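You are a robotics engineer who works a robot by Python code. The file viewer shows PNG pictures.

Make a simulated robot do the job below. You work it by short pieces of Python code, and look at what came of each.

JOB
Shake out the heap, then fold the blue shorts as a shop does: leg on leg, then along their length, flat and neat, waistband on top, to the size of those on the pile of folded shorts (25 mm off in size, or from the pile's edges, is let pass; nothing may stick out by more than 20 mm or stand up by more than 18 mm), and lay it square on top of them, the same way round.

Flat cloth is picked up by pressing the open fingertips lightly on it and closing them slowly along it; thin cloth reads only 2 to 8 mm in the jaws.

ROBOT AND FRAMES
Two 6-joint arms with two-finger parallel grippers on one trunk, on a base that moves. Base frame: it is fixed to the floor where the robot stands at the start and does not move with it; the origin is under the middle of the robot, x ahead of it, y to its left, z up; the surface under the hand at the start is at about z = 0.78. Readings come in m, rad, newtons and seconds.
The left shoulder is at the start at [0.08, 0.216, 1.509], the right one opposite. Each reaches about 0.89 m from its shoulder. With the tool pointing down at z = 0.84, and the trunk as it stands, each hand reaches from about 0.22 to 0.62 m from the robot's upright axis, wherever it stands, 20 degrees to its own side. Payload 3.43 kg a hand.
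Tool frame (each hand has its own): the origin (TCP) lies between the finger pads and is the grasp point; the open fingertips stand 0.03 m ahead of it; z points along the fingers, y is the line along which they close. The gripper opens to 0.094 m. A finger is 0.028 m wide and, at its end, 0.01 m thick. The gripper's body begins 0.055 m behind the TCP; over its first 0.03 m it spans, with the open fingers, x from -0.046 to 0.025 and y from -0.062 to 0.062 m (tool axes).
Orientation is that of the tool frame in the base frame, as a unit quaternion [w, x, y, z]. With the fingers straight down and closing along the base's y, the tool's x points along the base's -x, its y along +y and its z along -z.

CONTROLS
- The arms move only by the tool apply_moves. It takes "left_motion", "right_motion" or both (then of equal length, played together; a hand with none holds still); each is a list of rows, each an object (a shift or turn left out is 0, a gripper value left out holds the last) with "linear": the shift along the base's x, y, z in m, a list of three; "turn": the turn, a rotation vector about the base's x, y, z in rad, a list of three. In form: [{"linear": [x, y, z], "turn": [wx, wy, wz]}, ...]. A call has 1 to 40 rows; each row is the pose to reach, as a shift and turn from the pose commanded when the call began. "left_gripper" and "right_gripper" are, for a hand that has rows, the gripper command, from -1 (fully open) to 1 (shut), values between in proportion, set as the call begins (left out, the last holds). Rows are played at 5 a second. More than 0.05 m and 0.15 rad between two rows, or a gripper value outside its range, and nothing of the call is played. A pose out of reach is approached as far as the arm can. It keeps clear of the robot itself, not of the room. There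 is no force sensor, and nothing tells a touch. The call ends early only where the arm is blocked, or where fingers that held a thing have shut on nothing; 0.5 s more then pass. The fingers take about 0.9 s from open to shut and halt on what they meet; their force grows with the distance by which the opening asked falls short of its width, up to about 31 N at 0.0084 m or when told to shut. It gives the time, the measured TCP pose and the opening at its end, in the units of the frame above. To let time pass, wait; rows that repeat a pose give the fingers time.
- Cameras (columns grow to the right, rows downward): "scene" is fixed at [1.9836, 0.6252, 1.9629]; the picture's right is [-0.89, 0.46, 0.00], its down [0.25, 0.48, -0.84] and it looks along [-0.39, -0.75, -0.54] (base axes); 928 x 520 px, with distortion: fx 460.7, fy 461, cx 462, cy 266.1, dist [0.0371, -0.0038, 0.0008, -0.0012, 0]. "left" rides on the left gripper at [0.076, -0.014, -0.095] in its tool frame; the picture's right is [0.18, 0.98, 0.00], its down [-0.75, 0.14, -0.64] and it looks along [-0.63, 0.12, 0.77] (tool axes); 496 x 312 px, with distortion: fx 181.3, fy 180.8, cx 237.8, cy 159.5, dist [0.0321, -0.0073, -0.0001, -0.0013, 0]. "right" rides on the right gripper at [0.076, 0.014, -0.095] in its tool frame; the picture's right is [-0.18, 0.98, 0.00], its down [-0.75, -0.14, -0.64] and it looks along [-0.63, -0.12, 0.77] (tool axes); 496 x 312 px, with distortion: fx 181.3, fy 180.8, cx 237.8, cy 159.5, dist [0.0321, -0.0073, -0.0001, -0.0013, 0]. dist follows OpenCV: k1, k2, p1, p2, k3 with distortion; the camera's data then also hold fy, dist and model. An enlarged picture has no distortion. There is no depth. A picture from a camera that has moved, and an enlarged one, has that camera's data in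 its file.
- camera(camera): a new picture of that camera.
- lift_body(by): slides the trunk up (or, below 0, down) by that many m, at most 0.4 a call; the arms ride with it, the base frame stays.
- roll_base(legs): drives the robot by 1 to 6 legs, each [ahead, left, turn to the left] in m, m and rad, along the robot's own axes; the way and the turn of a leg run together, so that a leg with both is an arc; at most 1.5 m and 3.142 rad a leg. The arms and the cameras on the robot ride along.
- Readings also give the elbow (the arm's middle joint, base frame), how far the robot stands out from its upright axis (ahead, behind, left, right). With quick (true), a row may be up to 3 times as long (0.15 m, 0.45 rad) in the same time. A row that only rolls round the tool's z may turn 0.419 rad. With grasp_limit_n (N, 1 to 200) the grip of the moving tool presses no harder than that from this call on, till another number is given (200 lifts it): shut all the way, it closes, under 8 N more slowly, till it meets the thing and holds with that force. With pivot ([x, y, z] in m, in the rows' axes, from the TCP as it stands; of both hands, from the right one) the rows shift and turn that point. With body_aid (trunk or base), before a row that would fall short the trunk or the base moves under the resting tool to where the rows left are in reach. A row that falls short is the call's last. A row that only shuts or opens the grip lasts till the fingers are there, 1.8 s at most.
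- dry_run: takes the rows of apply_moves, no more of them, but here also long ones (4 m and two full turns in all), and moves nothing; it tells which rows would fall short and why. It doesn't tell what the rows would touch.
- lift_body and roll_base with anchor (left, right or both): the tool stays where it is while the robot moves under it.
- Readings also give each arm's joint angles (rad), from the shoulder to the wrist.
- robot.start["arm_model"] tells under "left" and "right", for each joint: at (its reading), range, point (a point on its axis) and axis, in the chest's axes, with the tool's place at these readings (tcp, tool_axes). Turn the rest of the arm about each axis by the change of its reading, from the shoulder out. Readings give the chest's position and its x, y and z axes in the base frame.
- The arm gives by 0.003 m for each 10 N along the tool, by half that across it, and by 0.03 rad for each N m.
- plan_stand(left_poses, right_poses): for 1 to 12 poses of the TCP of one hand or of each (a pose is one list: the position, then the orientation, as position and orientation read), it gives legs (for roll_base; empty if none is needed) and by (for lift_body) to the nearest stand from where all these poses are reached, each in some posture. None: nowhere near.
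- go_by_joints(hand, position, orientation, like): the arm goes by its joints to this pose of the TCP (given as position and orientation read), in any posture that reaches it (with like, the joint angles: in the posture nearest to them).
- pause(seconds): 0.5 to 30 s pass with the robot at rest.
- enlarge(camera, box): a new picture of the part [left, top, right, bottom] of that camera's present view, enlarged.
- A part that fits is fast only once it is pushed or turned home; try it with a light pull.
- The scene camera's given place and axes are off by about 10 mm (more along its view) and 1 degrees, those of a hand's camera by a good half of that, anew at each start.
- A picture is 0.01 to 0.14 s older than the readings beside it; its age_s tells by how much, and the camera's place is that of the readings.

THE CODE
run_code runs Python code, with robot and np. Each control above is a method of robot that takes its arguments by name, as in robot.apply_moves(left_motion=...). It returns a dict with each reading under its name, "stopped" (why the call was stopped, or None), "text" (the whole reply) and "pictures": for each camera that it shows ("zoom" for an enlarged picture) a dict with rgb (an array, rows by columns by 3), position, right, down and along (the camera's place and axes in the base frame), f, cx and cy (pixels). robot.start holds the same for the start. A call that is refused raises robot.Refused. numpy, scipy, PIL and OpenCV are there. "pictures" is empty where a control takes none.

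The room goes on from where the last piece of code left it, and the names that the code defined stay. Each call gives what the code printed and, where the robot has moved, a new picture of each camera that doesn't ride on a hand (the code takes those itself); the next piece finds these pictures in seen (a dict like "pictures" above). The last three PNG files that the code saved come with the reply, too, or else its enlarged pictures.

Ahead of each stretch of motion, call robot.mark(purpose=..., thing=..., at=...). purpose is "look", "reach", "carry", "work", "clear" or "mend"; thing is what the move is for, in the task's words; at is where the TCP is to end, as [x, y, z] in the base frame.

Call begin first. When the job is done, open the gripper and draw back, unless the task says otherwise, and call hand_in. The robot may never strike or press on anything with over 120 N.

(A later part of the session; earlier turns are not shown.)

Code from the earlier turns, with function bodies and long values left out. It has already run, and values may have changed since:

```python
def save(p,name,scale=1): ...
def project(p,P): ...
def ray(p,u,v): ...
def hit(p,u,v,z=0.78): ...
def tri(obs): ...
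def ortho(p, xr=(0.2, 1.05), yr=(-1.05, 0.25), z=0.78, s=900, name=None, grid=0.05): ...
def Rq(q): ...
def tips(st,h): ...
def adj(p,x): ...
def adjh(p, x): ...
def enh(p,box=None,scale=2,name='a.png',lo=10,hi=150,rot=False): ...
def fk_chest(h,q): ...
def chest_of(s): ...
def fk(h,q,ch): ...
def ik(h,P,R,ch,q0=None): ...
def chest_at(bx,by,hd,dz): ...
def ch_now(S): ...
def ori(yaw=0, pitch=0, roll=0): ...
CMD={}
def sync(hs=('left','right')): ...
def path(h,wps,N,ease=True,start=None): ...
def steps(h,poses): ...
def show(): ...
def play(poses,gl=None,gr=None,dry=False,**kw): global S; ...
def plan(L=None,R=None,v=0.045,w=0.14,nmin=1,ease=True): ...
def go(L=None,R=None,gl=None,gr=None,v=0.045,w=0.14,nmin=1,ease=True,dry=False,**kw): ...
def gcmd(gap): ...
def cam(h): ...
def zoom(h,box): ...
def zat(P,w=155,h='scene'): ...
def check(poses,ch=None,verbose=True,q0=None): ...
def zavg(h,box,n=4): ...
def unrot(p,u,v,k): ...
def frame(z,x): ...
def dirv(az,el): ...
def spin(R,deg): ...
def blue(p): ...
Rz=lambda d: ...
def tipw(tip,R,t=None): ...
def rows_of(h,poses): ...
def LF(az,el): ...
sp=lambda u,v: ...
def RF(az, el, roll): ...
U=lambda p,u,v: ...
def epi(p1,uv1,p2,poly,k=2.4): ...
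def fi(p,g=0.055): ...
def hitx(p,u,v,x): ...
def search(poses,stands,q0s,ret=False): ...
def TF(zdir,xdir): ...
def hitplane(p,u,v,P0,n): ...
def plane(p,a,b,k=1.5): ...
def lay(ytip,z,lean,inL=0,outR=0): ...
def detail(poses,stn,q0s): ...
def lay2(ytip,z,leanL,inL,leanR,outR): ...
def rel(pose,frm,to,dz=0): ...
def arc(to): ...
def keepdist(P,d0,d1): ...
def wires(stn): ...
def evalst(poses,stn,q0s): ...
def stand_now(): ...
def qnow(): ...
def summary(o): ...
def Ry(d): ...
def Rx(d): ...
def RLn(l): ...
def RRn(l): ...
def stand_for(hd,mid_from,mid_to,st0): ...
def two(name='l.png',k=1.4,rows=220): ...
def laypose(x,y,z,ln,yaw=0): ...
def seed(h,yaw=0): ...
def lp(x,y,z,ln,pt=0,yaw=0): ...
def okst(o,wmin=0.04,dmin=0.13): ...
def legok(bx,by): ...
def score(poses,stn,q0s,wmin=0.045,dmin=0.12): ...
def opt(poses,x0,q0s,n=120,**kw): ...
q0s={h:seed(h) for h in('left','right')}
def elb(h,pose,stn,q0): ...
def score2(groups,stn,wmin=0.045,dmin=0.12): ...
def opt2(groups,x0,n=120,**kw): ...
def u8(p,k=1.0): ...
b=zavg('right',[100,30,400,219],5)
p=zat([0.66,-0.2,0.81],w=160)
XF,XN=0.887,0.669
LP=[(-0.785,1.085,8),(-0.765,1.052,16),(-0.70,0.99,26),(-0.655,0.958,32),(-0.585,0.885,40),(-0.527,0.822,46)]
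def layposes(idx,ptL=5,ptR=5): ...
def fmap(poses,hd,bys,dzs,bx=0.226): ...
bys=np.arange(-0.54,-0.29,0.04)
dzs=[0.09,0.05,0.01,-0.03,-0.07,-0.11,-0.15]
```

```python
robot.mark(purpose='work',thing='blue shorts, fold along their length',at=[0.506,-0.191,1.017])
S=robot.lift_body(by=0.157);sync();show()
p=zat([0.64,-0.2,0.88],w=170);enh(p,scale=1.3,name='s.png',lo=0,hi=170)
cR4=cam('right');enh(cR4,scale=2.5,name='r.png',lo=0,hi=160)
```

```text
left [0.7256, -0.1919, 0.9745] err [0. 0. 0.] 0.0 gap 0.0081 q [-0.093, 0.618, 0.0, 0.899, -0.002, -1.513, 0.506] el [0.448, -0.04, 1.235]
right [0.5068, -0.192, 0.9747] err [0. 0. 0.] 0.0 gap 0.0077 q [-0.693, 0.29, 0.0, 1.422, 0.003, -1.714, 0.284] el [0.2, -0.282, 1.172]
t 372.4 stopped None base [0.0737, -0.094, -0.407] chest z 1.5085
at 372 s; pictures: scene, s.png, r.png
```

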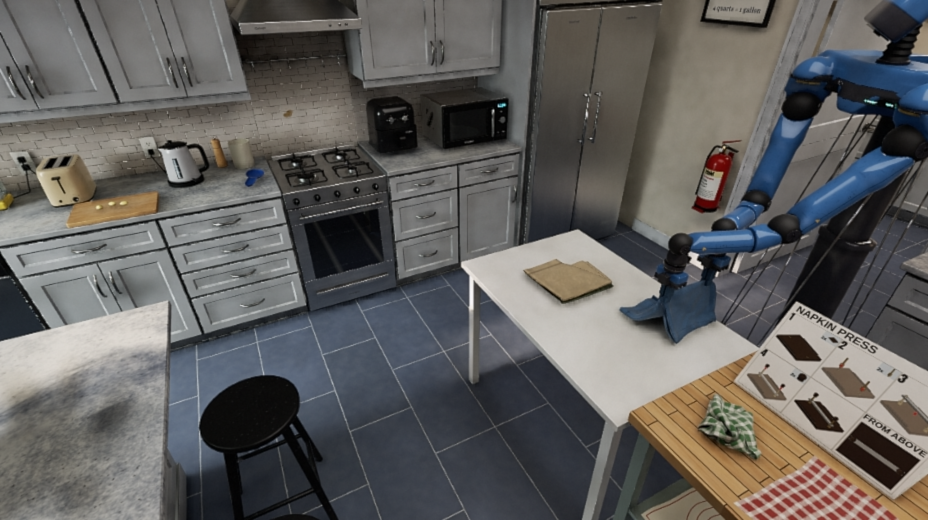

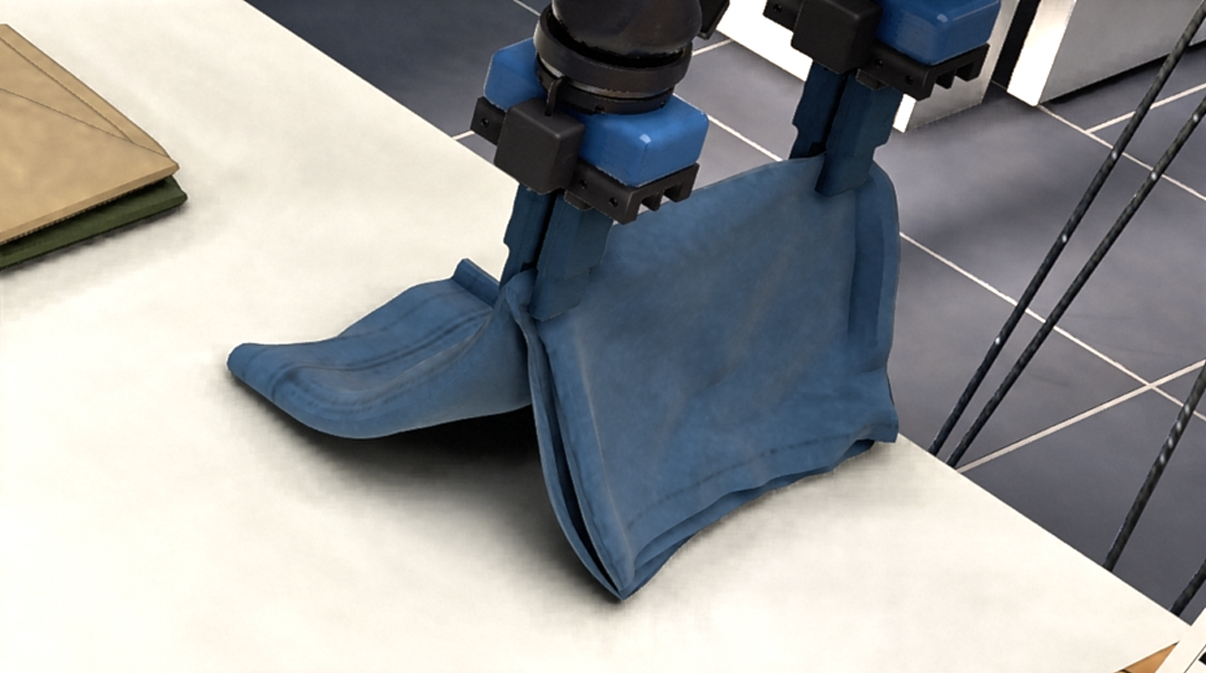

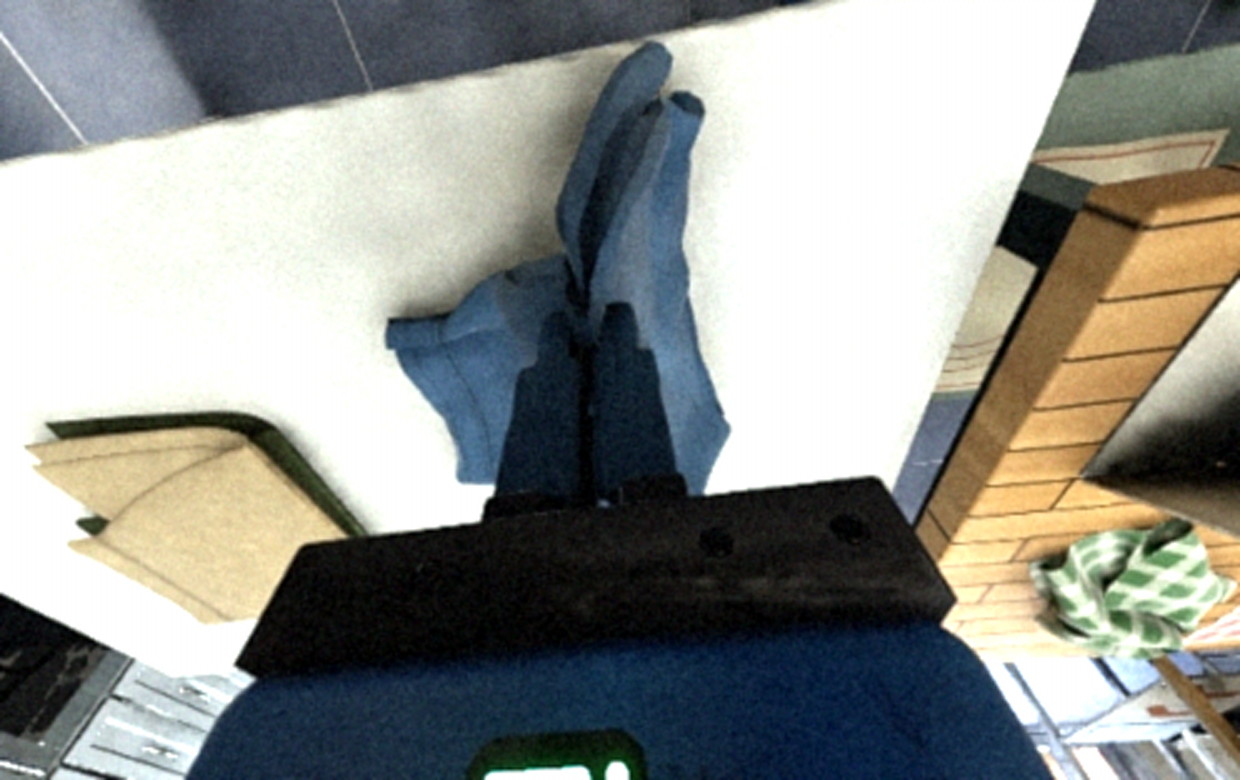

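```python
LP=[(-0.775,1.078,10),(-0.76,1.05,16),(-0.70,0.99,26),(-0.655,0.958,32),(-0.585,0.885,40),(-0.527,0.822,46)]
for pt in(8,12):
  for hd in(-0.41,-0.5):
    for by in(-0.52,-0.48,-0.44):
        print(pt,hd,by,[tuple(summary(evalst(layposes([i],pt,pt),(0.226,by,hd,-0.002),q0s))[k] for k in 'emwd') for i in(0,1,2)])
```

```text
8 -0.41 -0.52 [(0.0, 0.01, 0.118, 0.14), (0.0, 0.1, 0.107, 0.13), (0.0, 0.23, 0.069, 0.1)]
8 -0.41 -0.48 [(0.0, 0.03, 0.13, 0.15), (0.0, 0.12, 0.119, 0.14), (0.0, 0.25, 0.083, 0.11)]
8 -0.41 -0.44 [(0.002, -0.08, 0.143, 0.16), (0.0, 0.14, 0.131, 0.15), (0.0, 0.29, 0.097, 0.13)]
8 -0.5 -0.52 [(0.0, 0.04, 0.106, 0.14), (0.0, 0.12, 0.093, 0.13), (0.0, 0.26, 0.061, 0.1)]
8 -0.5 -0.48 [(0.0, 0.05, 0.119, 0.15), (0.0, 0.14, 0.106, 0.14), (0.0, 0.28, 0.073, 0.11)]
8 -0.5 -0.44 [(0.0, 0.07, 0.134, 0.15), (0.0, 0.17, 0.119, 0.15), (0.0, 0.31, 0.086, 0.12)]
12 -0.41 -0.52 [(0.0, 0.07, 0.119, 0.14), (0.0, 0.16, 0.104, 0.13), (0.0, 0.28, 0.068, 0.1)]
12 -0.41 -0.48 [(0.0, 0.09, 0.131, 0.15), (0.0, 0.18, 0.119, 0.14), (0.0, 0.31, 0.083, 0.12)]
12 -0.41 -0.44 [(0.0, 0.11, 0.143, 0.16), (0.0, 0.2, 0.133, 0.15), (0.0, 0.35, 0.098, 0.13)]
12 -0.5 -0.52 [(0.0, 0.1, 0.106, 0.14), (0.0, 0.18, 0.094, 0.13), (0.0, 0.31, 0.056, 0.1)]
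12 -0.5 -0.48 [(0.0, 0.11, 0.119, 0.15), (0.0, 0.2, 0.108, 0.14), (0.0, 0.34, 0.07, 0.11)]
12 -0.5 -0.44 [(0.0, 0.13, 0.132, 0.16), (0.0, 0.23, 0.12, 0.15), (0.0, 0.37, 0.084, 0.13)]
at 372 s; pictures: none, as the robot has not moved
```

```python
stA=(0.224,-0.445,-0.48,-0.002);stn=stand_now()
T0={'left':rel(lp(XF,*LP[0],pt=11),stA,stn),'right':rel(lp(XN,*LP[0],pt=11),stA,stn)}
print({h:np.round(T0[h][0],3) for h in T0})
P1=plan(L=[lp(0.735,-0.20,1.0,2,5)+(0.25,),lp(0.745,-0.245,1.055,5,10)+(0.55,),T0['left']+(1,)],R=[lp(0.517,-0.20,1.0,2,5)+(0.25,),lp(0.527,-0.25,1.055,5,10)+(0.55,),T0['right']+(1,)],v=0.022,w=0.08)
keepdist(P1,0.2185,0.2185)
check(P1);print(summary(evalst(P1,stand_now(),qnow())))
r=play(P1,dry=True)
if 'every row' in r['text']:
    robot.mark(purpose='carry',thing='blue shorts to the pile',at=list(T0['right'][0]))
    play(P1)
    p=zat([0.66,-0.38,0.93],w=170);enh(p,scale=1.3,name='s.png',lo=0,hi=170)
    cL4=cam('left');cR4=cam('right');two(k=1.5)
```

```text
{'left': array([ 0.753, -0.37 ,  1.107]), 'right': array([ 0.536, -0.386,  1.107])}
left N 16 err 0.0000 margin 0.34 dq 0.09 qmin [-0.3   0.58  0.    0.72 -0.02 -1.66  0.5 ] qmax [-0.09  0.92  0.    1.23 -0.   -1.39  0.8 ] elbow zmin 1.22
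right N 16 err 0.0000 margin 0.08 dq 0.06 qmin [-0.7   0.28  0.    1.43 -0.15 -1.93 -0.22] qmax [-0.34  0.3   0.    1.83 -0.   -1.73  0.29] elbow zmin 1.17
{'e': 0.0, 'm': 0.08, 'w': 0.081, 'z': 1.17, 'd': 0.1}
every row is in reach
left [0.7533, -0.3707, 1.1071] err [ 0.0001 -0.0006  0.0001] 0.012 gap 0.0081 q [-0.307, 0.92, 0.0, 0.73, -0.014, -1.401, 0.803] el [0.472, -0.129, 1.319]
right [0.5351, -0.3862, 1.1066] err [-0.0002 -0.0002 -0.0004] 0.004 gap 0.0077 q [-0.333, 0.286, 0.0, 1.834, -0.152, -1.899, -0.227] el [0.204, -0.331, 1.171]
t 376.1 stopped None base [0.0737, -0.094, -0.407] chest z 1.5085
at 378 s; pictures: scene, s.png, l.png
```

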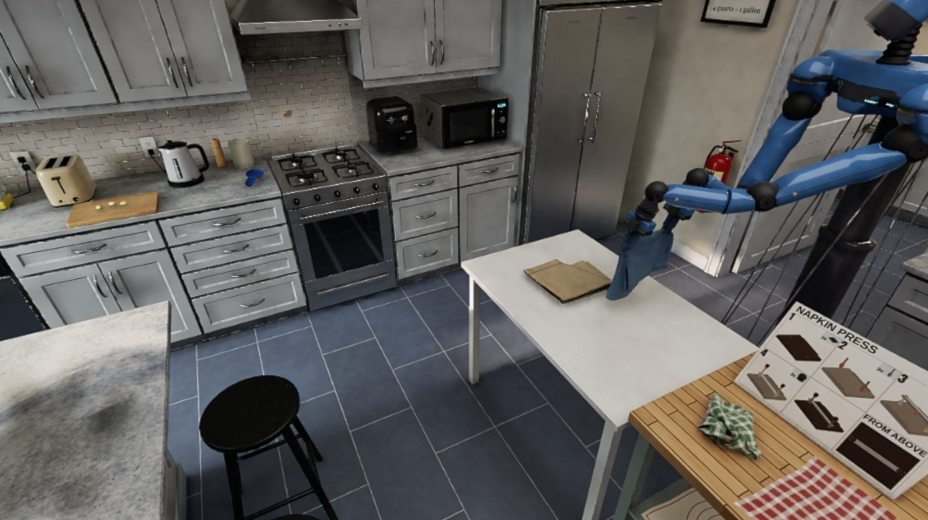

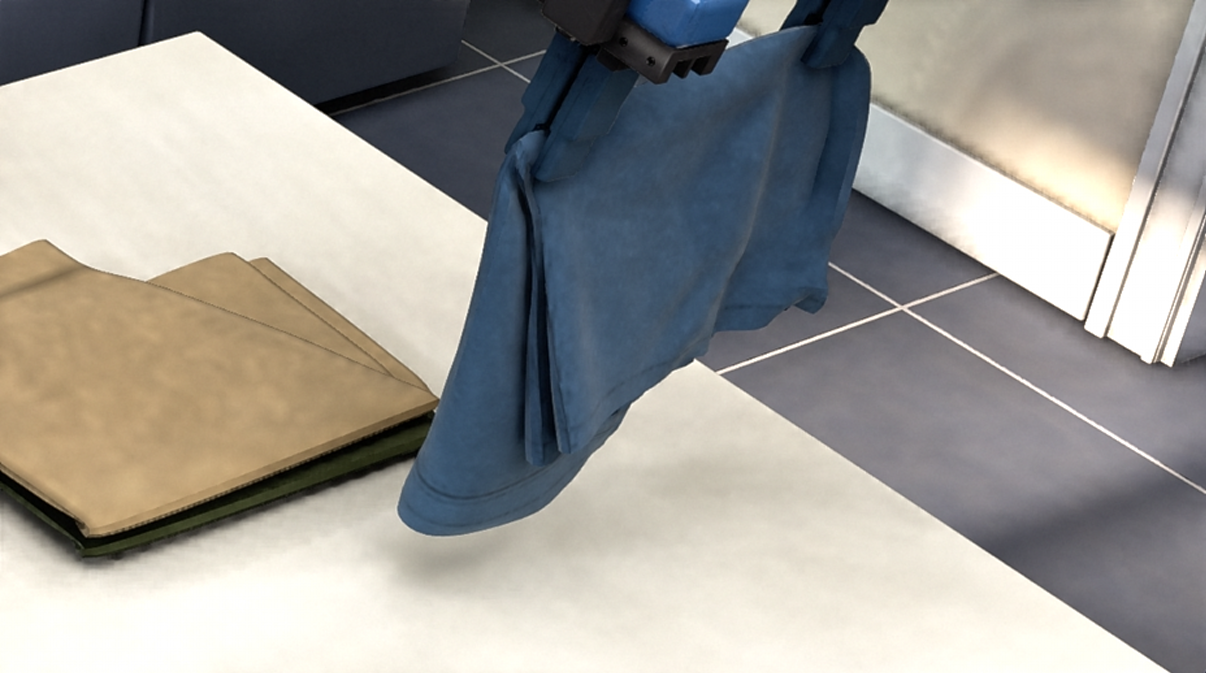

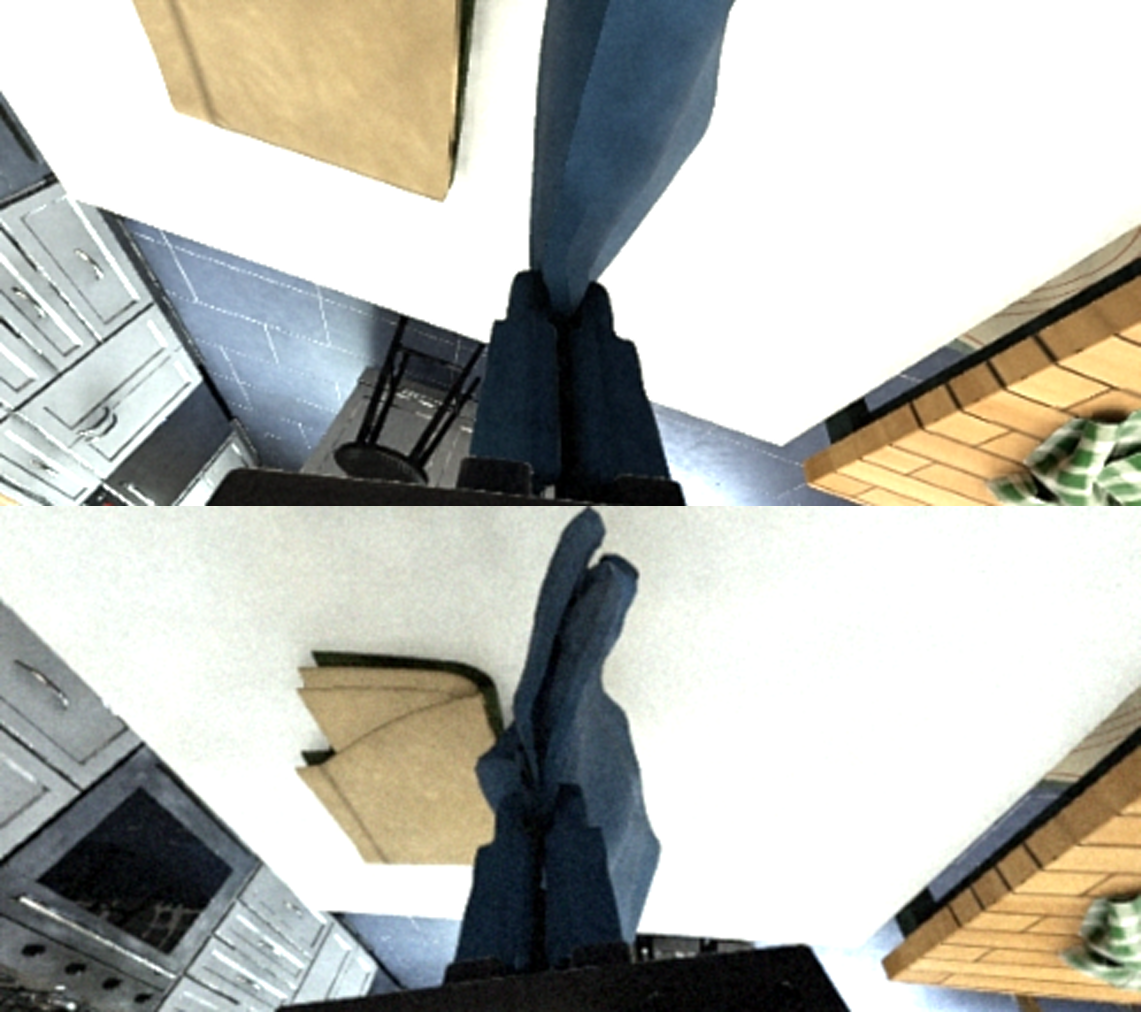

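```python
for uv in((430,535),(400,512),(520,515),(566,455)):
    print(uv,[np.round(hit(p,uv[0]/1.3,uv[1]/1.3,z),3).tolist() for z in(0.81,0.83,0.85,0.91)])
b=zavg('right',[150,0,350,160],5);enh(b,scale=2.2,name='r.png',lo=0,hi=110)
```

```text
(430, 535) [[0.745, -0.403, 0.81], [0.767, -0.385, 0.83], [0.788, -0.367, 0.85], [0.853, -0.313, 0.91]]
(400, 512) [[0.745, -0.427, 0.81], [0.767, -0.409, 0.83], [0.788, -0.391, 0.85], [0.853, -0.335, 0.91]]
(520, 515) [[0.686, -0.392, 0.81], [0.709, -0.374, 0.83], [0.731, -0.356, 0.85], [0.799, -0.303, 0.91]]
(566, 455) [[0.619, -0.422, 0.81], [0.643, -0.404, 0.83], [0.667, -0.386, 0.85], [0.738, -0.331, 0.91]]
at 378 s; pictures: r.png
```

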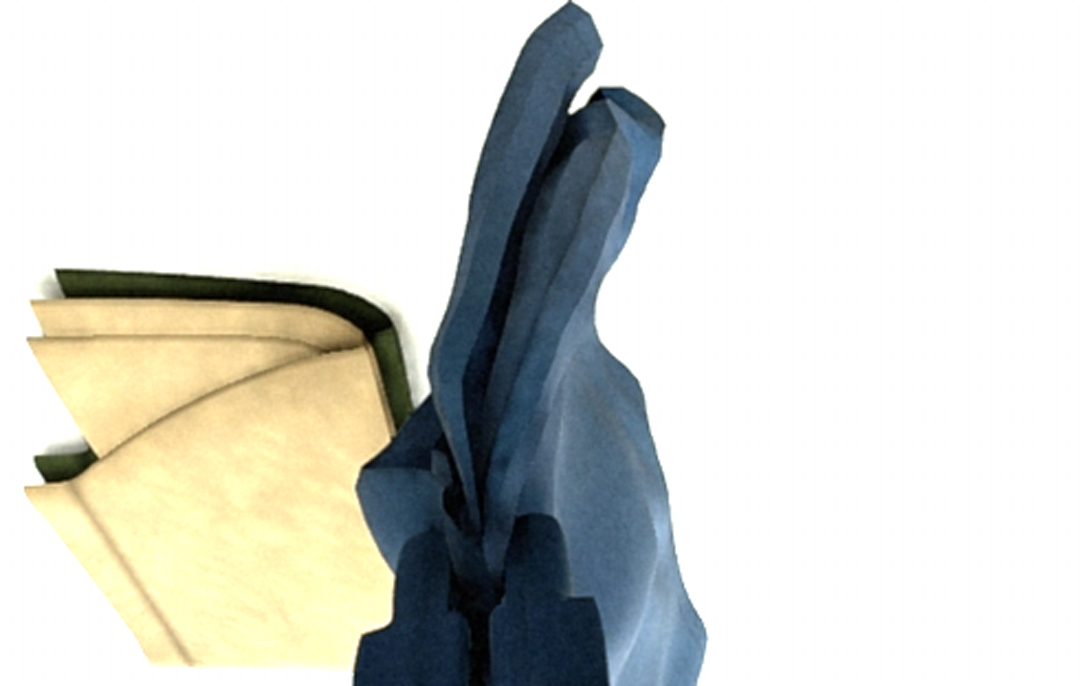

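```python
robot.mark(purpose='carry',thing='blue shorts to the pile',at=[0.666,-0.77,1.107])
S=robot.roll_base(legs=[arc((0.222,-0.445,-0.48))]);sync();show()
p=zat([0.78,-0.72,0.91],w=150);enh(p,scale=1.3,name='s.png',lo=0,hi=190)
cL4=cam('left');cR4=cam('right');two(k=1.3)
for h in('left','right'): print(h,CMD[h][0]+CMD[h][1][:,2]*0.03)
```

```text
left [0.8745, -0.7724, 1.1081] err [0. 0. 0.] 0.0 gap 0.0081 q [-0.307, 0.918, 0.0, 0.735, -0.014, -1.403, 0.803] el [0.613, -0.511, 1.318]
right [0.6562, -0.7711, 1.1078] err [0. 0. 0.] 0.0 gap 0.0077 q [-0.333, 0.286, 0.0, 1.834, -0.152, -1.899, -0.236] el [0.331, -0.692, 1.172]
t 381.6 stopped None base [0.2254, -0.4464, -0.488] chest z 1.5085
left [ 0.87993897 -0.77743945  1.07903075]
right [ 0.66190185 -0.77634532  1.07881767]
at 384 s; pictures: scene, s.png, l.png
```

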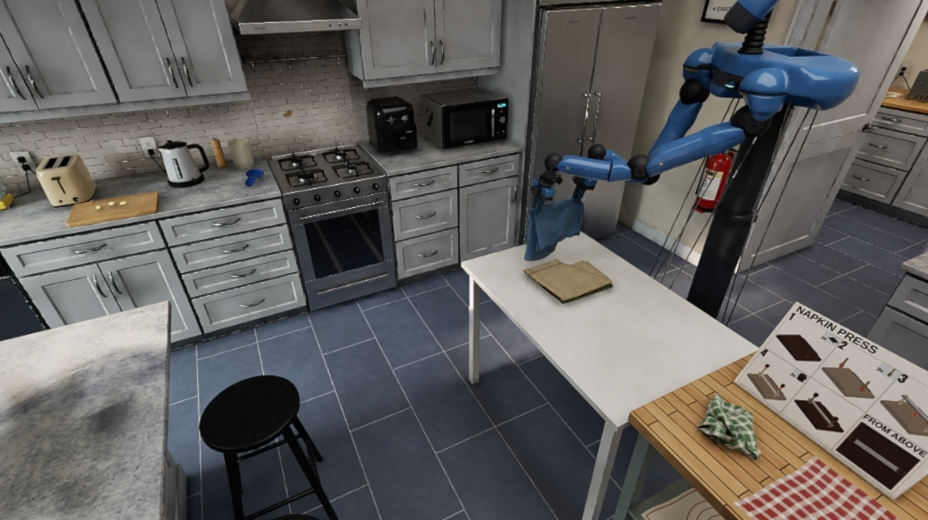

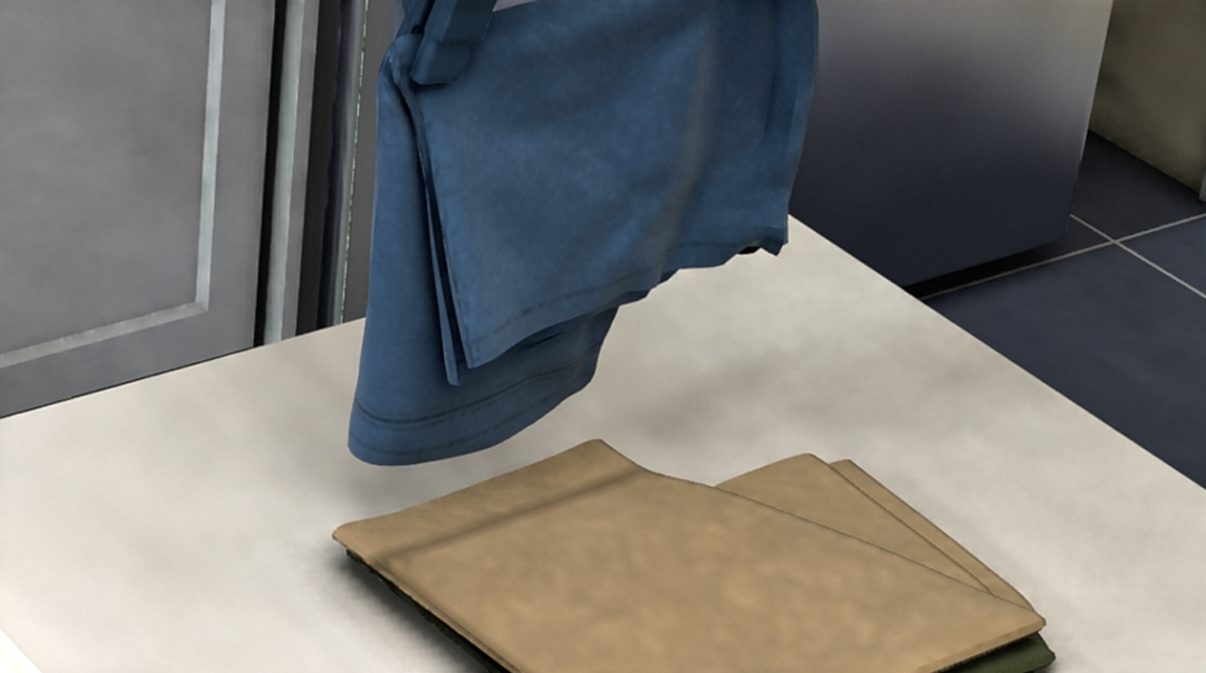

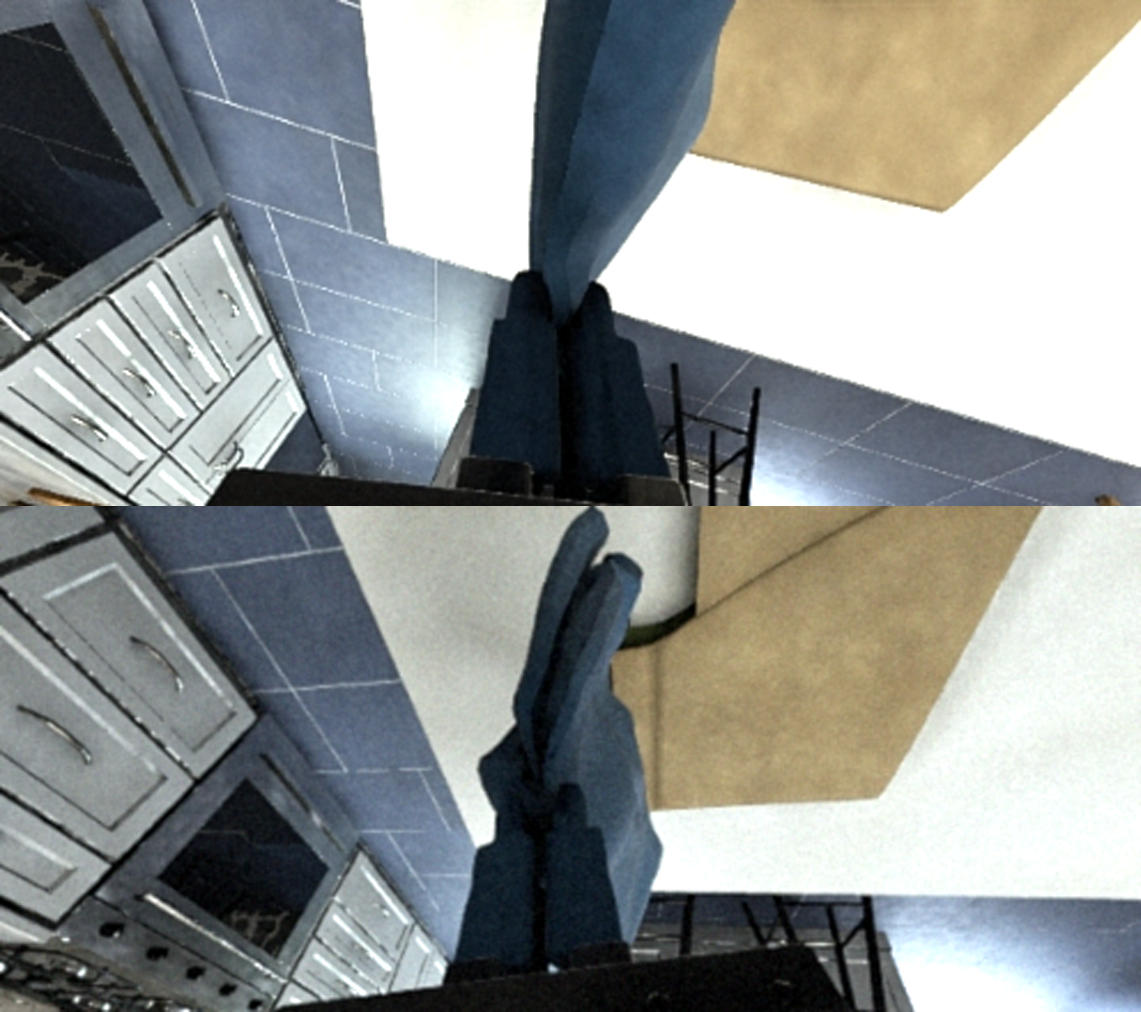

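```python
for uv in((349,445),(595,372),(470,367)):
    print(uv,[np.round(hit(p,uv[0]/1.3,uv[1]/1.3,z),3).tolist() for z in(0.825,0.835,0.905,0.915)])
W=[(-0.748,1.062,15,10,0.35),(-0.728,1.025,21,9,0.7),(-0.712,0.998,27,8,1)]
P1=plan(L=[lp(XF+0.002,y,z,ln,pt)+(t,) for y,z,ln,pt,t in W],R=[lp(XN+0.001,y,z,ln,pt)+(t,) for y,z,ln,pt,t in W],v=0.014,w=0.08)
check(P1);print(summary(evalst(P1,stand_now(),qnow())))
r=play(P1,dry=True)
if 'every row' in r['text']:
    robot.mark(purpose='carry',thing='blue shorts onto the pile',at=list(P1['right'][-1][0]))
    play(P1)
    p=zat([0.78,-0.70,0.89],w=150);enh(p,scale=1.3,name='s.png',lo=0,hi=190)
    cL4=cam('left');cR4=cam('right');two(k=1.3)
```

```text
(349, 445) [[0.886, -0.808, 0.825], [0.896, -0.795, 0.835], [0.964, -0.706, 0.905], [0.973, -0.694, 0.915]]
(595, 372) [[0.713, -0.804, 0.825], [0.724, -0.792, 0.835], [0.803, -0.703, 0.905], [0.814, -0.691, 0.915]]
(470, 367) [[0.774, -0.844, 0.825], [0.785, -0.831, 0.835], [0.859, -0.74, 0.905], [0.87, -0.727, 0.915]]
left N 13 err 0.0000 margin 0.57 dq 0.03 qmin [-0.29  0.61  0.    0.82  0.   -1.44  0.58] qmax [-0.11  0.88  0.    1.01  0.32 -1.23  0.79] elbow zmin 1.23
right N 13 err 0.0000 margin 0.10 dq 0.03 qmin [-0.64  0.26  0.    1.54 -0.49 -1.9  -0.22] qmax [-0.36  0.29  0.    1.84 -0.17 -1.71  0.02] elbow zmin 1.17
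{'e': 0.0, 'm': 0.1, 'w': 0.089, 'z': 1.17, 'd': 0.12}
every row is in reach
left [0.8851, -0.6992, 1.0237] err [ 0.0003 -0.0007 -0.0008] 0.005 gap 0.0077 q [-0.119, 0.616, 0.0, 0.979, 0.311, -1.211, 0.585] el [0.593, -0.426, 1.234]
right [0.6665, -0.6996, 1.0238] err [ 0.0007 -0.0011 -0.0007] 0.005 gap 0.0077 q [-0.628, 0.264, 0.0, 1.539, -0.483, -1.7, 0.019] el [0.323, -0.653, 1.168]
t 387.5 stopped None base [0.2254, -0.4465, -0.488] chest z 1.5085
at 388 s; pictures: scene, s.png, l.png
```

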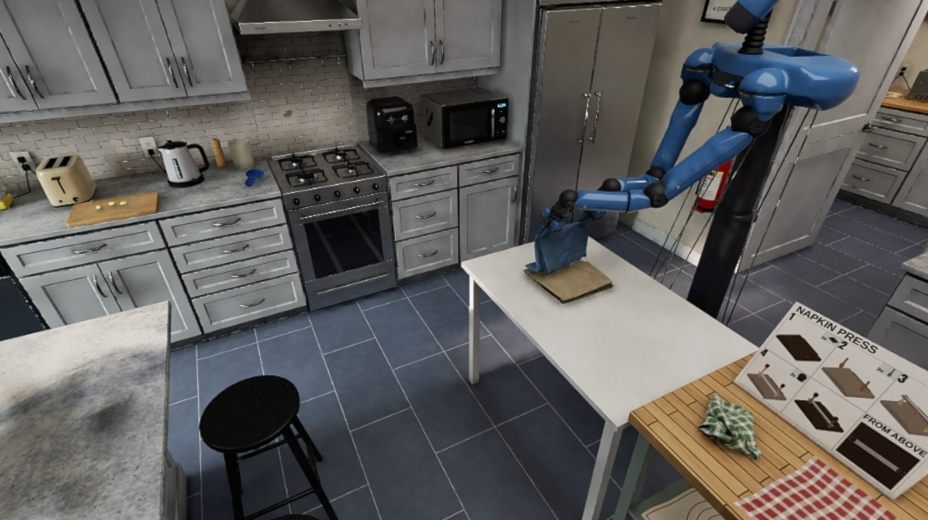

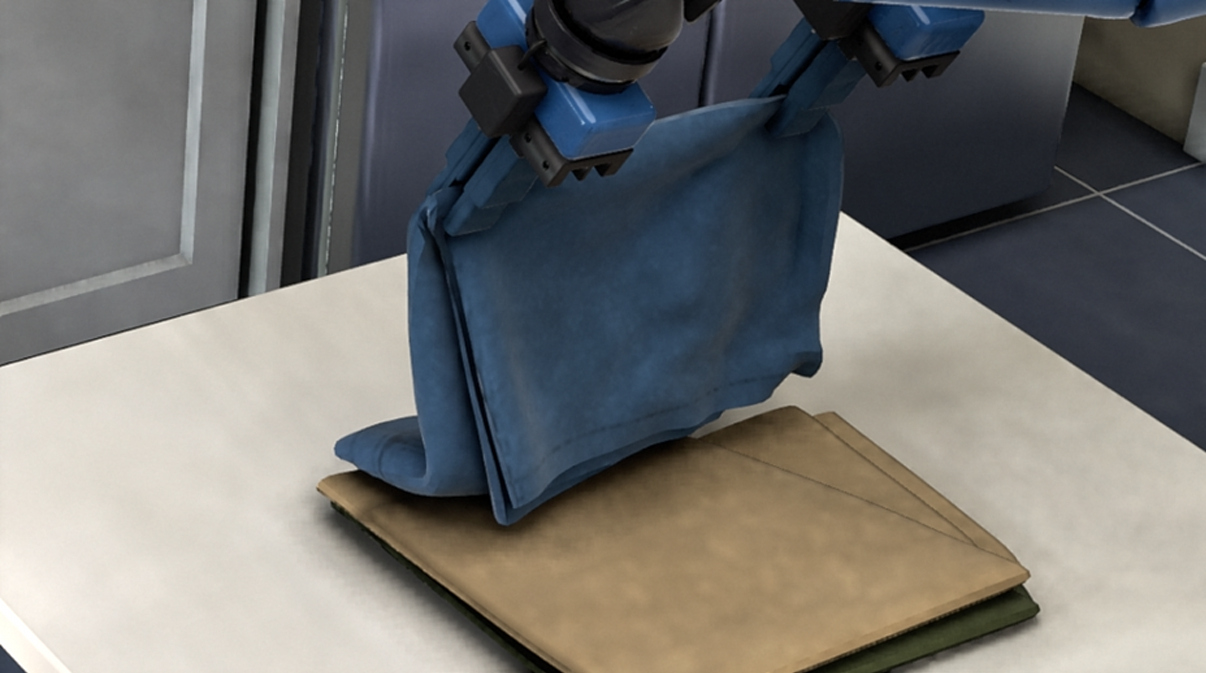

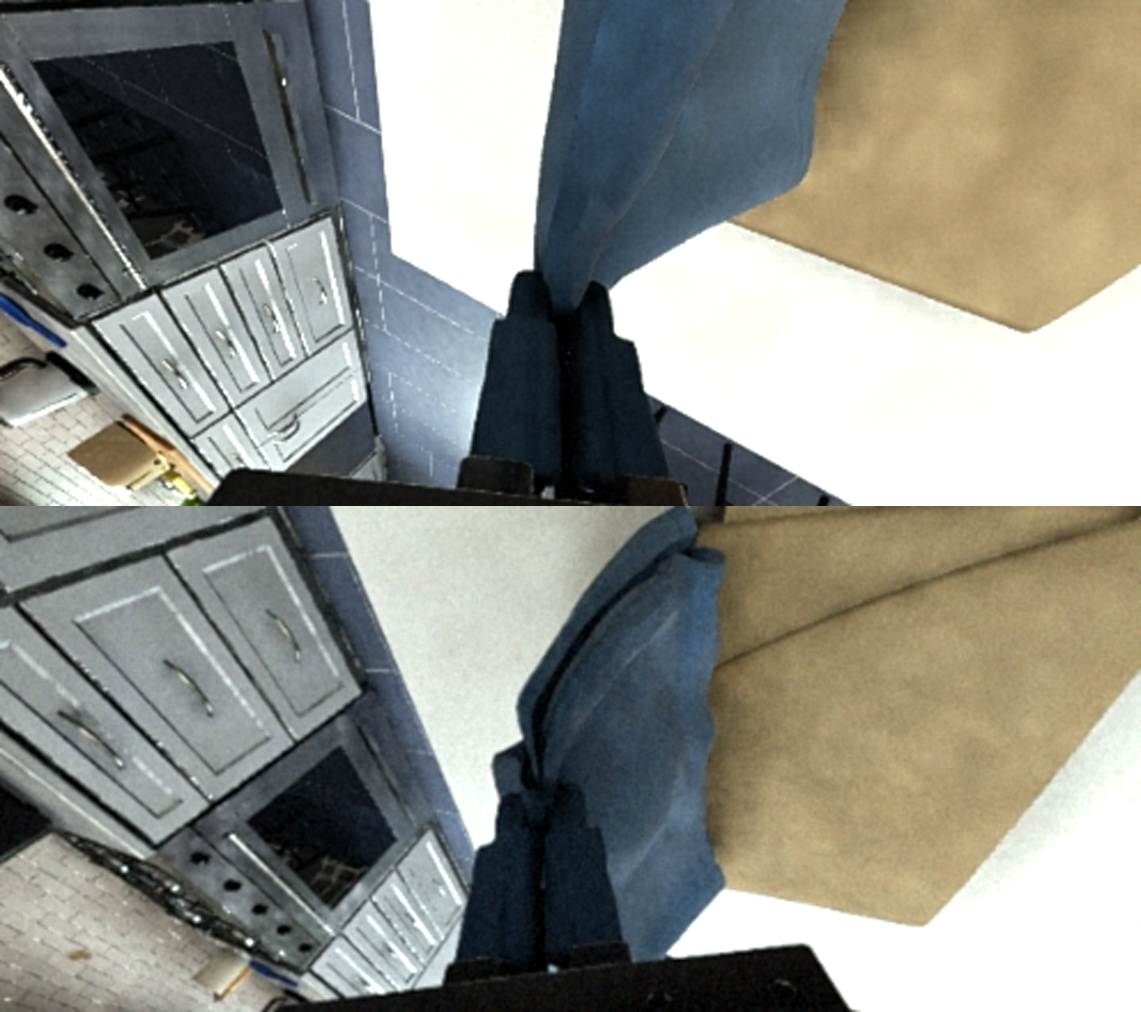

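```python
print('hem far',tri([(p,515/1.3,508/1.3),(cL4,803/2.3,180/2.3)]),tri([(p,515/1.3,508/1.3),(cR4,724/2.3,(884-506)/2.3)]))
print('hem near',tri([(p,815/1.3,372/1.3),(cR4,722/2.3,(556-506)/2.3)]))
for uv in((335,450),(318,490),(430,495)): print(uv,[np.round(hit(p,uv[0]/1.3,uv[1]/1.3,z),3).tolist() for z in(0.807,0.82,0.83)])
```

```text
hem far (array([ 0.87407906, -0.64973006,  0.83707875]), [np.float64(0.0036589212822652198), np.float64(0.0036589212822649747)]) (array([ 0.87568347, -0.65701701,  0.83685134]), [np.float64(0.0029277480560787592), np.float64(0.002927748056078746)])
hem near (array([ 0.64084572, -0.68713757,  0.83579796]), [np.float64(0.0031844618016705515), np.float64(0.003184461801670938)])
(335, 450) [[0.9, -0.784, 0.807], [0.912, -0.768, 0.82], [0.922, -0.755, 0.83]]
(318, 490) [[0.932, -0.754, 0.807], [0.944, -0.739, 0.82], [0.953, -0.727, 0.83]]
(430, 495) [[0.88, -0.72, 0.807], [0.893, -0.705, 0.82], [0.902, -0.693, 0.83]]
at 388 s; pictures: none, as the robot has not moved
```

```python
W=[(-0.728,1.04,22,9,0.4),(-0.765,1.076,18,11,1)]
P1=plan(L=[lp(XF+0.002,y,z,ln,pt)+(t,) for y,z,ln,pt,t in W],R=[lp(XN+0.001,y,z,ln,pt)+(t,) for y,z,ln,pt,t in W],v=0.022,w=0.08)
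check(P1)
r=play(P1,dry=True)
if 'every row' in r['text']:
    robot.mark(purpose='mend',thing='blue shorts, start the lay further on',at=[0.666,-0.815,1.105])
    play(P1)
    b=S['robot x, y, heading']
    S=robot.roll_base(legs=[arc((0.223,b[1]-0.058,b[2]))]);sync();show()
    W=[(-0.812,1.035,22,10,0.4),(-0.78,1.008,28,9,0.72),(-0.75,0.992,33,8,1)]
    P1=plan(L=[lp(XF+0.002,y,z,ln,pt)+(t,) for y,z,ln,pt,t in W],R=[lp(XN+0.001,y,z,ln,pt)+(t,) for y,z,ln,pt,t in W],v=0.016,w=0.08)
    check(P1);print(summary(evalst(P1,stand_now(),qnow())))
    r=play(P1,dry=True)
    if 'every row' in r['text']:
        robot.mark(purpose='carry',thing='blue shorts onto the pile',at=list(P1['right'][-1][0]))
        play(P1)
p=zat([0.78,-0.72,0.88],w=150);enh(p,scale=1.3,name='s.png',lo=0,hi=190)
cL4=cam('left');cR4=cam('right');two(k=1.3)
```

```text
left N 6 err 0.0000 margin 0.60 dq 0.06 qmin [-0.24  0.62  0.    0.97  0.1  -1.4   0.62] qmax [-0.13  0.78  0.    1.05  0.28 -1.28  0.76] elbow zmin 1.23
right N 6 err 0.0000 margin 0.14 dq 0.07 qmin [-0.62  0.26  0.    1.6  -0.46 -1.86 -0.2 ] qmax [-0.44  0.28  0.    1.81 -0.31 -1.74 -0.01] elbow zmin 1.17
every row is in reach
left [0.8835, -0.757, 1.1036] err [ 0.0002 -0.0011 -0.0004] 0.001 gap 0.0077 q [-0.248, 0.792, 0.0, 0.941, 0.101, -1.379, 0.763] el [0.607, -0.48, 1.281]
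right [0.665, -0.7572, 1.103] err [ 0.0007 -0.0013 -0.001 ] 0.007 gap 0.0077 q [-0.433, 0.284, 0.0, 1.798, -0.314, -1.855, -0.202] el [0.332, -0.679, 1.171]
t 389.7 stopped None base [0.2254, -0.4466, -0.488] chest z 1.5085
left [0.8802, -0.8211, 1.1017] err [0. 0. 0.] 0.0 gap 0.0077 q [-0.248, 0.792, 0.0, 0.941, 0.101, -1.379, 0.763] el [0.604, -0.539, 1.281]
right [0.662, -0.8212, 1.1011] err [0. 0. 0.] 0.0 gap 0.0077 q [-0.433, 0.284, 0.0, 1.798, -0.314, -1.855, -0.202] el [0.329, -0.737, 1.171]
t 391.6 stopped None base [0.2208, -0.5036, -0.484] chest z 1.5084
left N 12 err 0.0000 margin 0.66 dq 0.04 qmin [-0.25  0.55  0.    0.89  0.11 -1.35  0.49] qmax [-0.05  0.81  0.    1.05  0.44 -1.19  0.76] elbow zmin 1.22
right N 12 err 0.0000 margin 0.17 dq 0.04 qmin [-0.72  0.26  0.    1.45 -0.6  -1.84 -0.2 ] qmax [-0.43  0.29  0.    1.78 -0.31 -1.7   0.1 ] elbow zmin 1.17
{'e': 0.0, 'm': 0.17, 'w': 0.076, 'z': 1.17, 'd': 0.11}
every row is in reach
left [0.8843, -0.7285, 1.0187] err [-0.0005  0.0053  0.0018] 0.006 gap 0.0077 q [-0.04, 0.531, 0.0, 1.073, 0.443, -1.194, 0.49] el [0.579, -0.457, 1.215]
right [0.6658, -0.7281, 1.0188] err [-0.      0.0057  0.0019] 0.007 gap 0.0074 q [-0.735, 0.297, 0.0, 1.442, -0.602, -1.712, 0.113] el [0.328, -0.695, 1.173]
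t 395.4 stopped None base [0.2208, -0.5037, -0.484] chest z 1.5085
at 396 s; pictures: scene, s.png, l.png
```

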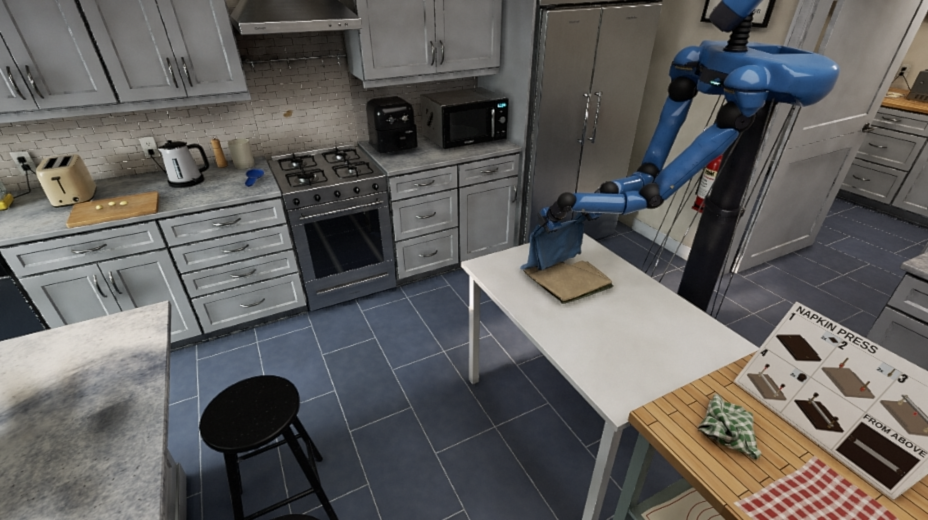

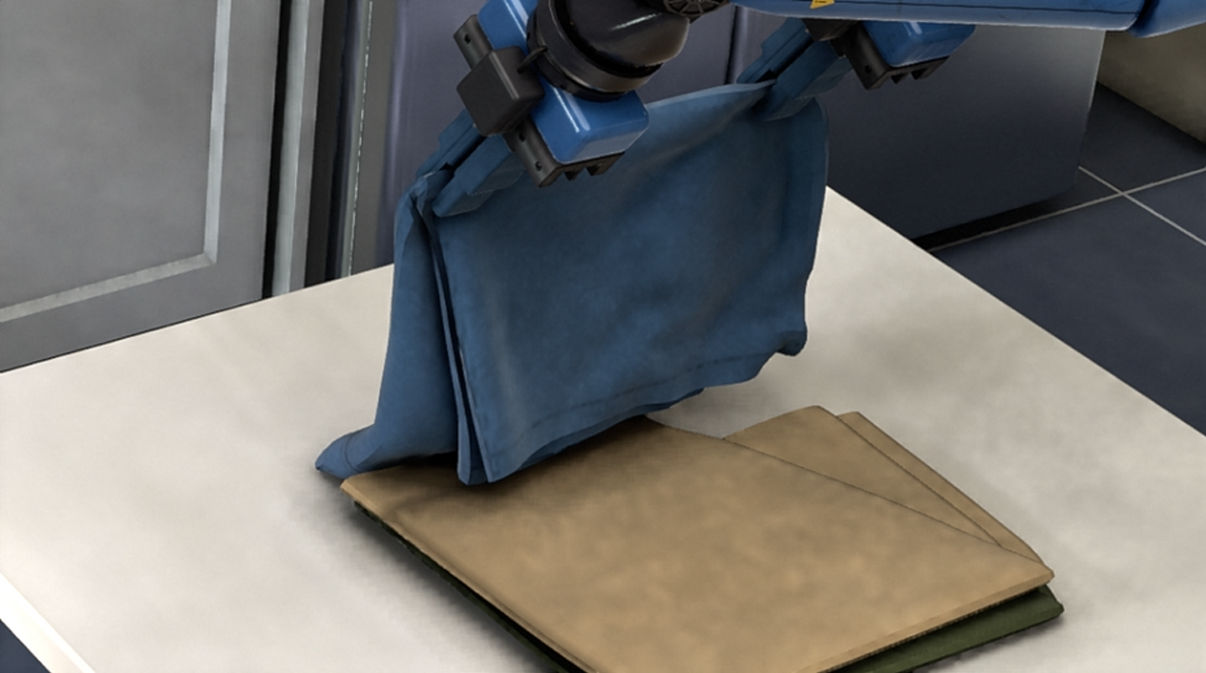

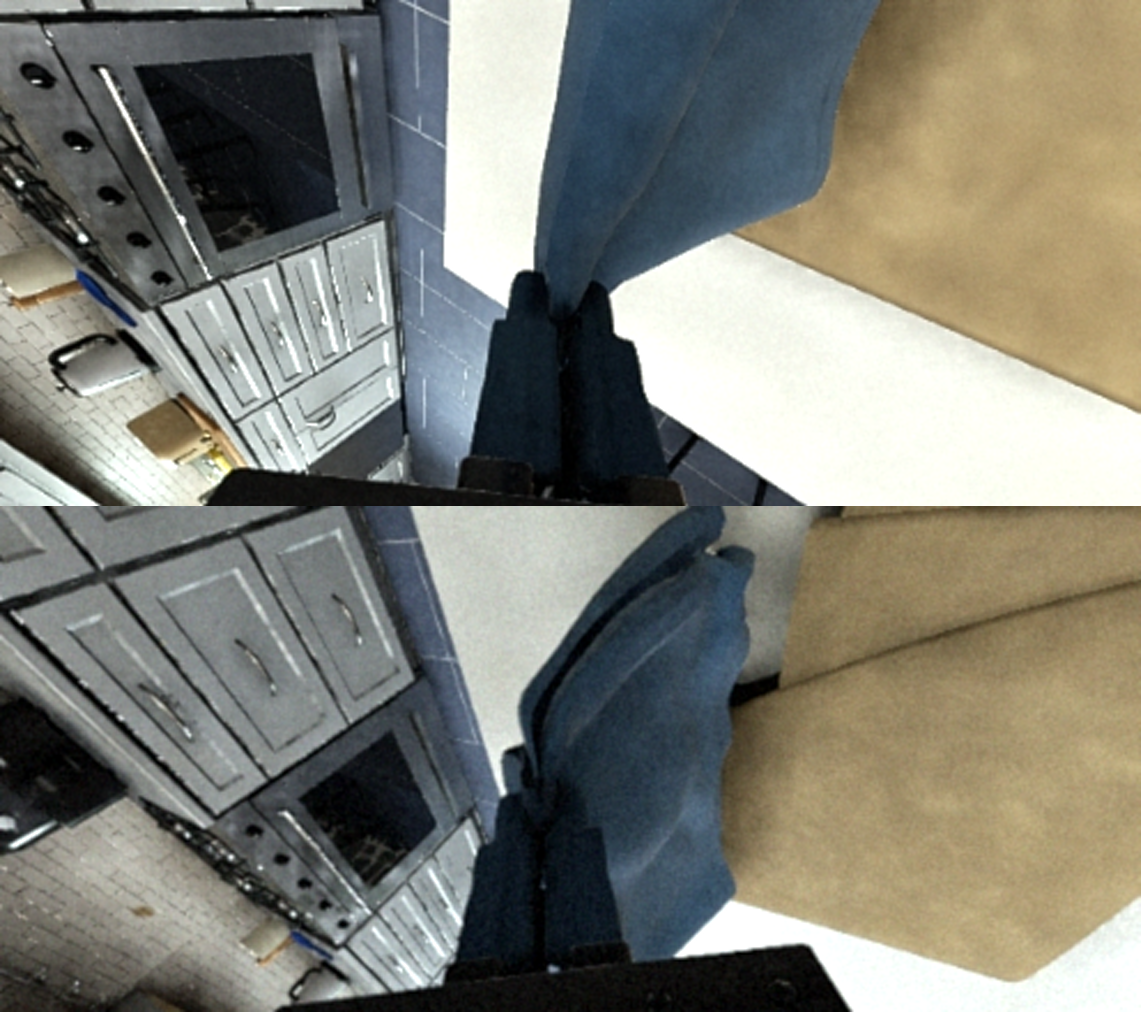

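```python
sync()
print('hem far',tri([(p,490/1.3,482/1.3),(cL4,820/2.3,195/2.3)]),tri([(p,490/1.3,482/1.3),(cR4,735/2.3,(895-506)/2.3)]))
print('hem near',tri([(p,800/1.3,350/1.3),(cR4,752/2.3,(555-506)/2.3)]))
for uv in((316,466),(340,488)): print(uv,[np.round(hit(p,uv[0]/1.3,uv[1]/1.3,z),3).tolist() for z in(0.79,0.80,0.81)])
LP2=[(-0.745,0.994,33),(-0.715,0.966,35),(-0.67,0.945,37),(-0.595,0.885,42),(-0.527,0.822,46)]
def lps(a,pt=8): return {'left':[lp(XF+0.002,*a,pt=pt)],'right':[lp(XN+0.001,*a,pt=pt)]}
bys=np.arange(-0.50,-0.29,0.04);dzs=[0,-0.04,-0.08,-0.12]
for a in LP2:
    print(a);fmap(lps(a),-0.484,bys,dzs,bx=0.223)
```

```text
hem far (array([ 0.87571677, -0.68931473,  0.83079608]), [np.float64(0.004449584536712881), np.float64(0.004449584536713006)]) (array([ 0.87843696, -0.69654755,  0.83175357]), [np.float64(0.003079862839864594), np.float64(0.0030798628398645777)])
hem near (array([ 0.63909528, -0.72269811,  0.83140138]), [np.float64(0.003895560918754651), np.float64(0.0038955609187545904)])
(316, 466) [[0.915, -0.802, 0.79], [0.925, -0.79, 0.8], [0.934, -0.778, 0.81]]
(340, 488) [[0.916, -0.777, 0.79], [0.925, -0.765, 0.8], [0.935, -0.753, 0.81]]
(-0.745, 0.994, 33)
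       -0.50  -0.46  -0.42  -0.38  -0.34  -0.30
 0.00      O      O      O      e      e      e
-0.04      O      O      O      O      e      e
-0.08      O      O      O      O      O      e
-0.12      m      O      O      O      O      e
(-0.715, 0.966, 35)
       -0.50  -0.46  -0.42  -0.38  -0.34  -0.30
 0.00      d      O      O      O      e      e
-0.04      d      O      O      O      m      e
-0.08      d      O      O      O      O      e
-0.12      O      O      O      O      O      O
(-0.67, 0.945, 37)
       -0.50  -0.46  -0.42  -0.38  -0.34  -0.30
 0.00      d      O      O      O      e      e
-0.04      d      d      O      O      O      e
-0.08      d      d      O      O      O      O
-0.12      d      d      O      O      O      O
(-0.595, 0.885, 42)
       -0.50  -0.46  -0.42  -0.38  -0.34  -0.30
 0.00      e      O      O      O      e      e
-0.04      w      w      d      O      O      m
-0.08      w      w      d      d      O      O
-0.12      w      w      d      d      O      O
(-0.527, 0.822, 46)
       -0.50  -0.46  -0.42  -0.38  -0.34  -0.30
 0.00      e      e      e      e      e      e
-0.04      e      e      e      e      e      e
-0.08      e      e      e      O      O      O
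-0.12      e      m      w      w      d      O
at 396 s; pictures: none, as the robot has not moved
```

```python
robot.mark(purpose='carry',thing='blue shorts onto the pile',at=list(CMD['right'][0]))
S=robot.lift_body(by=-0.088,anchor='both');print(S['stopped'])
b=S['robot x, y, heading']
S=robot.roll_base(legs=[arc((0.224,-0.345,-0.47))],anchor='both');sync();show()
p=zat([0.78,-0.72,0.88],w=150);enh(p,scale=1.3,name='s.png',lo=0,hi=190)
for h in('left','right'): print(h,CMD[h][0]+CMD[h][1][:,2]*0.03)
```

```text
None
left [0.8872, -0.7213, 1.019] err [0. 0. 0.] 0.0 gap 0.0077 q [-0.278, 0.935, 0.0, 0.607, 0.351, -1.051, 0.698] el [0.625, -0.396, 1.235]
right [0.6683, -0.7225, 1.019] err [0. 0. 0.] 0.0 gap 0.0074 q [-0.37, 0.286, 0.0, 1.735, -0.565, -1.752, -0.328] el [0.337, -0.582, 1.084]
t 401.6 stopped None base [0.2256, -0.341, -0.47] chest z 1.4208
left [ 0.89152621 -0.73753894  0.99414883]
right [ 0.67266816 -0.73885014  0.99422921]
at 403 s; pictures: scene, s.png
```

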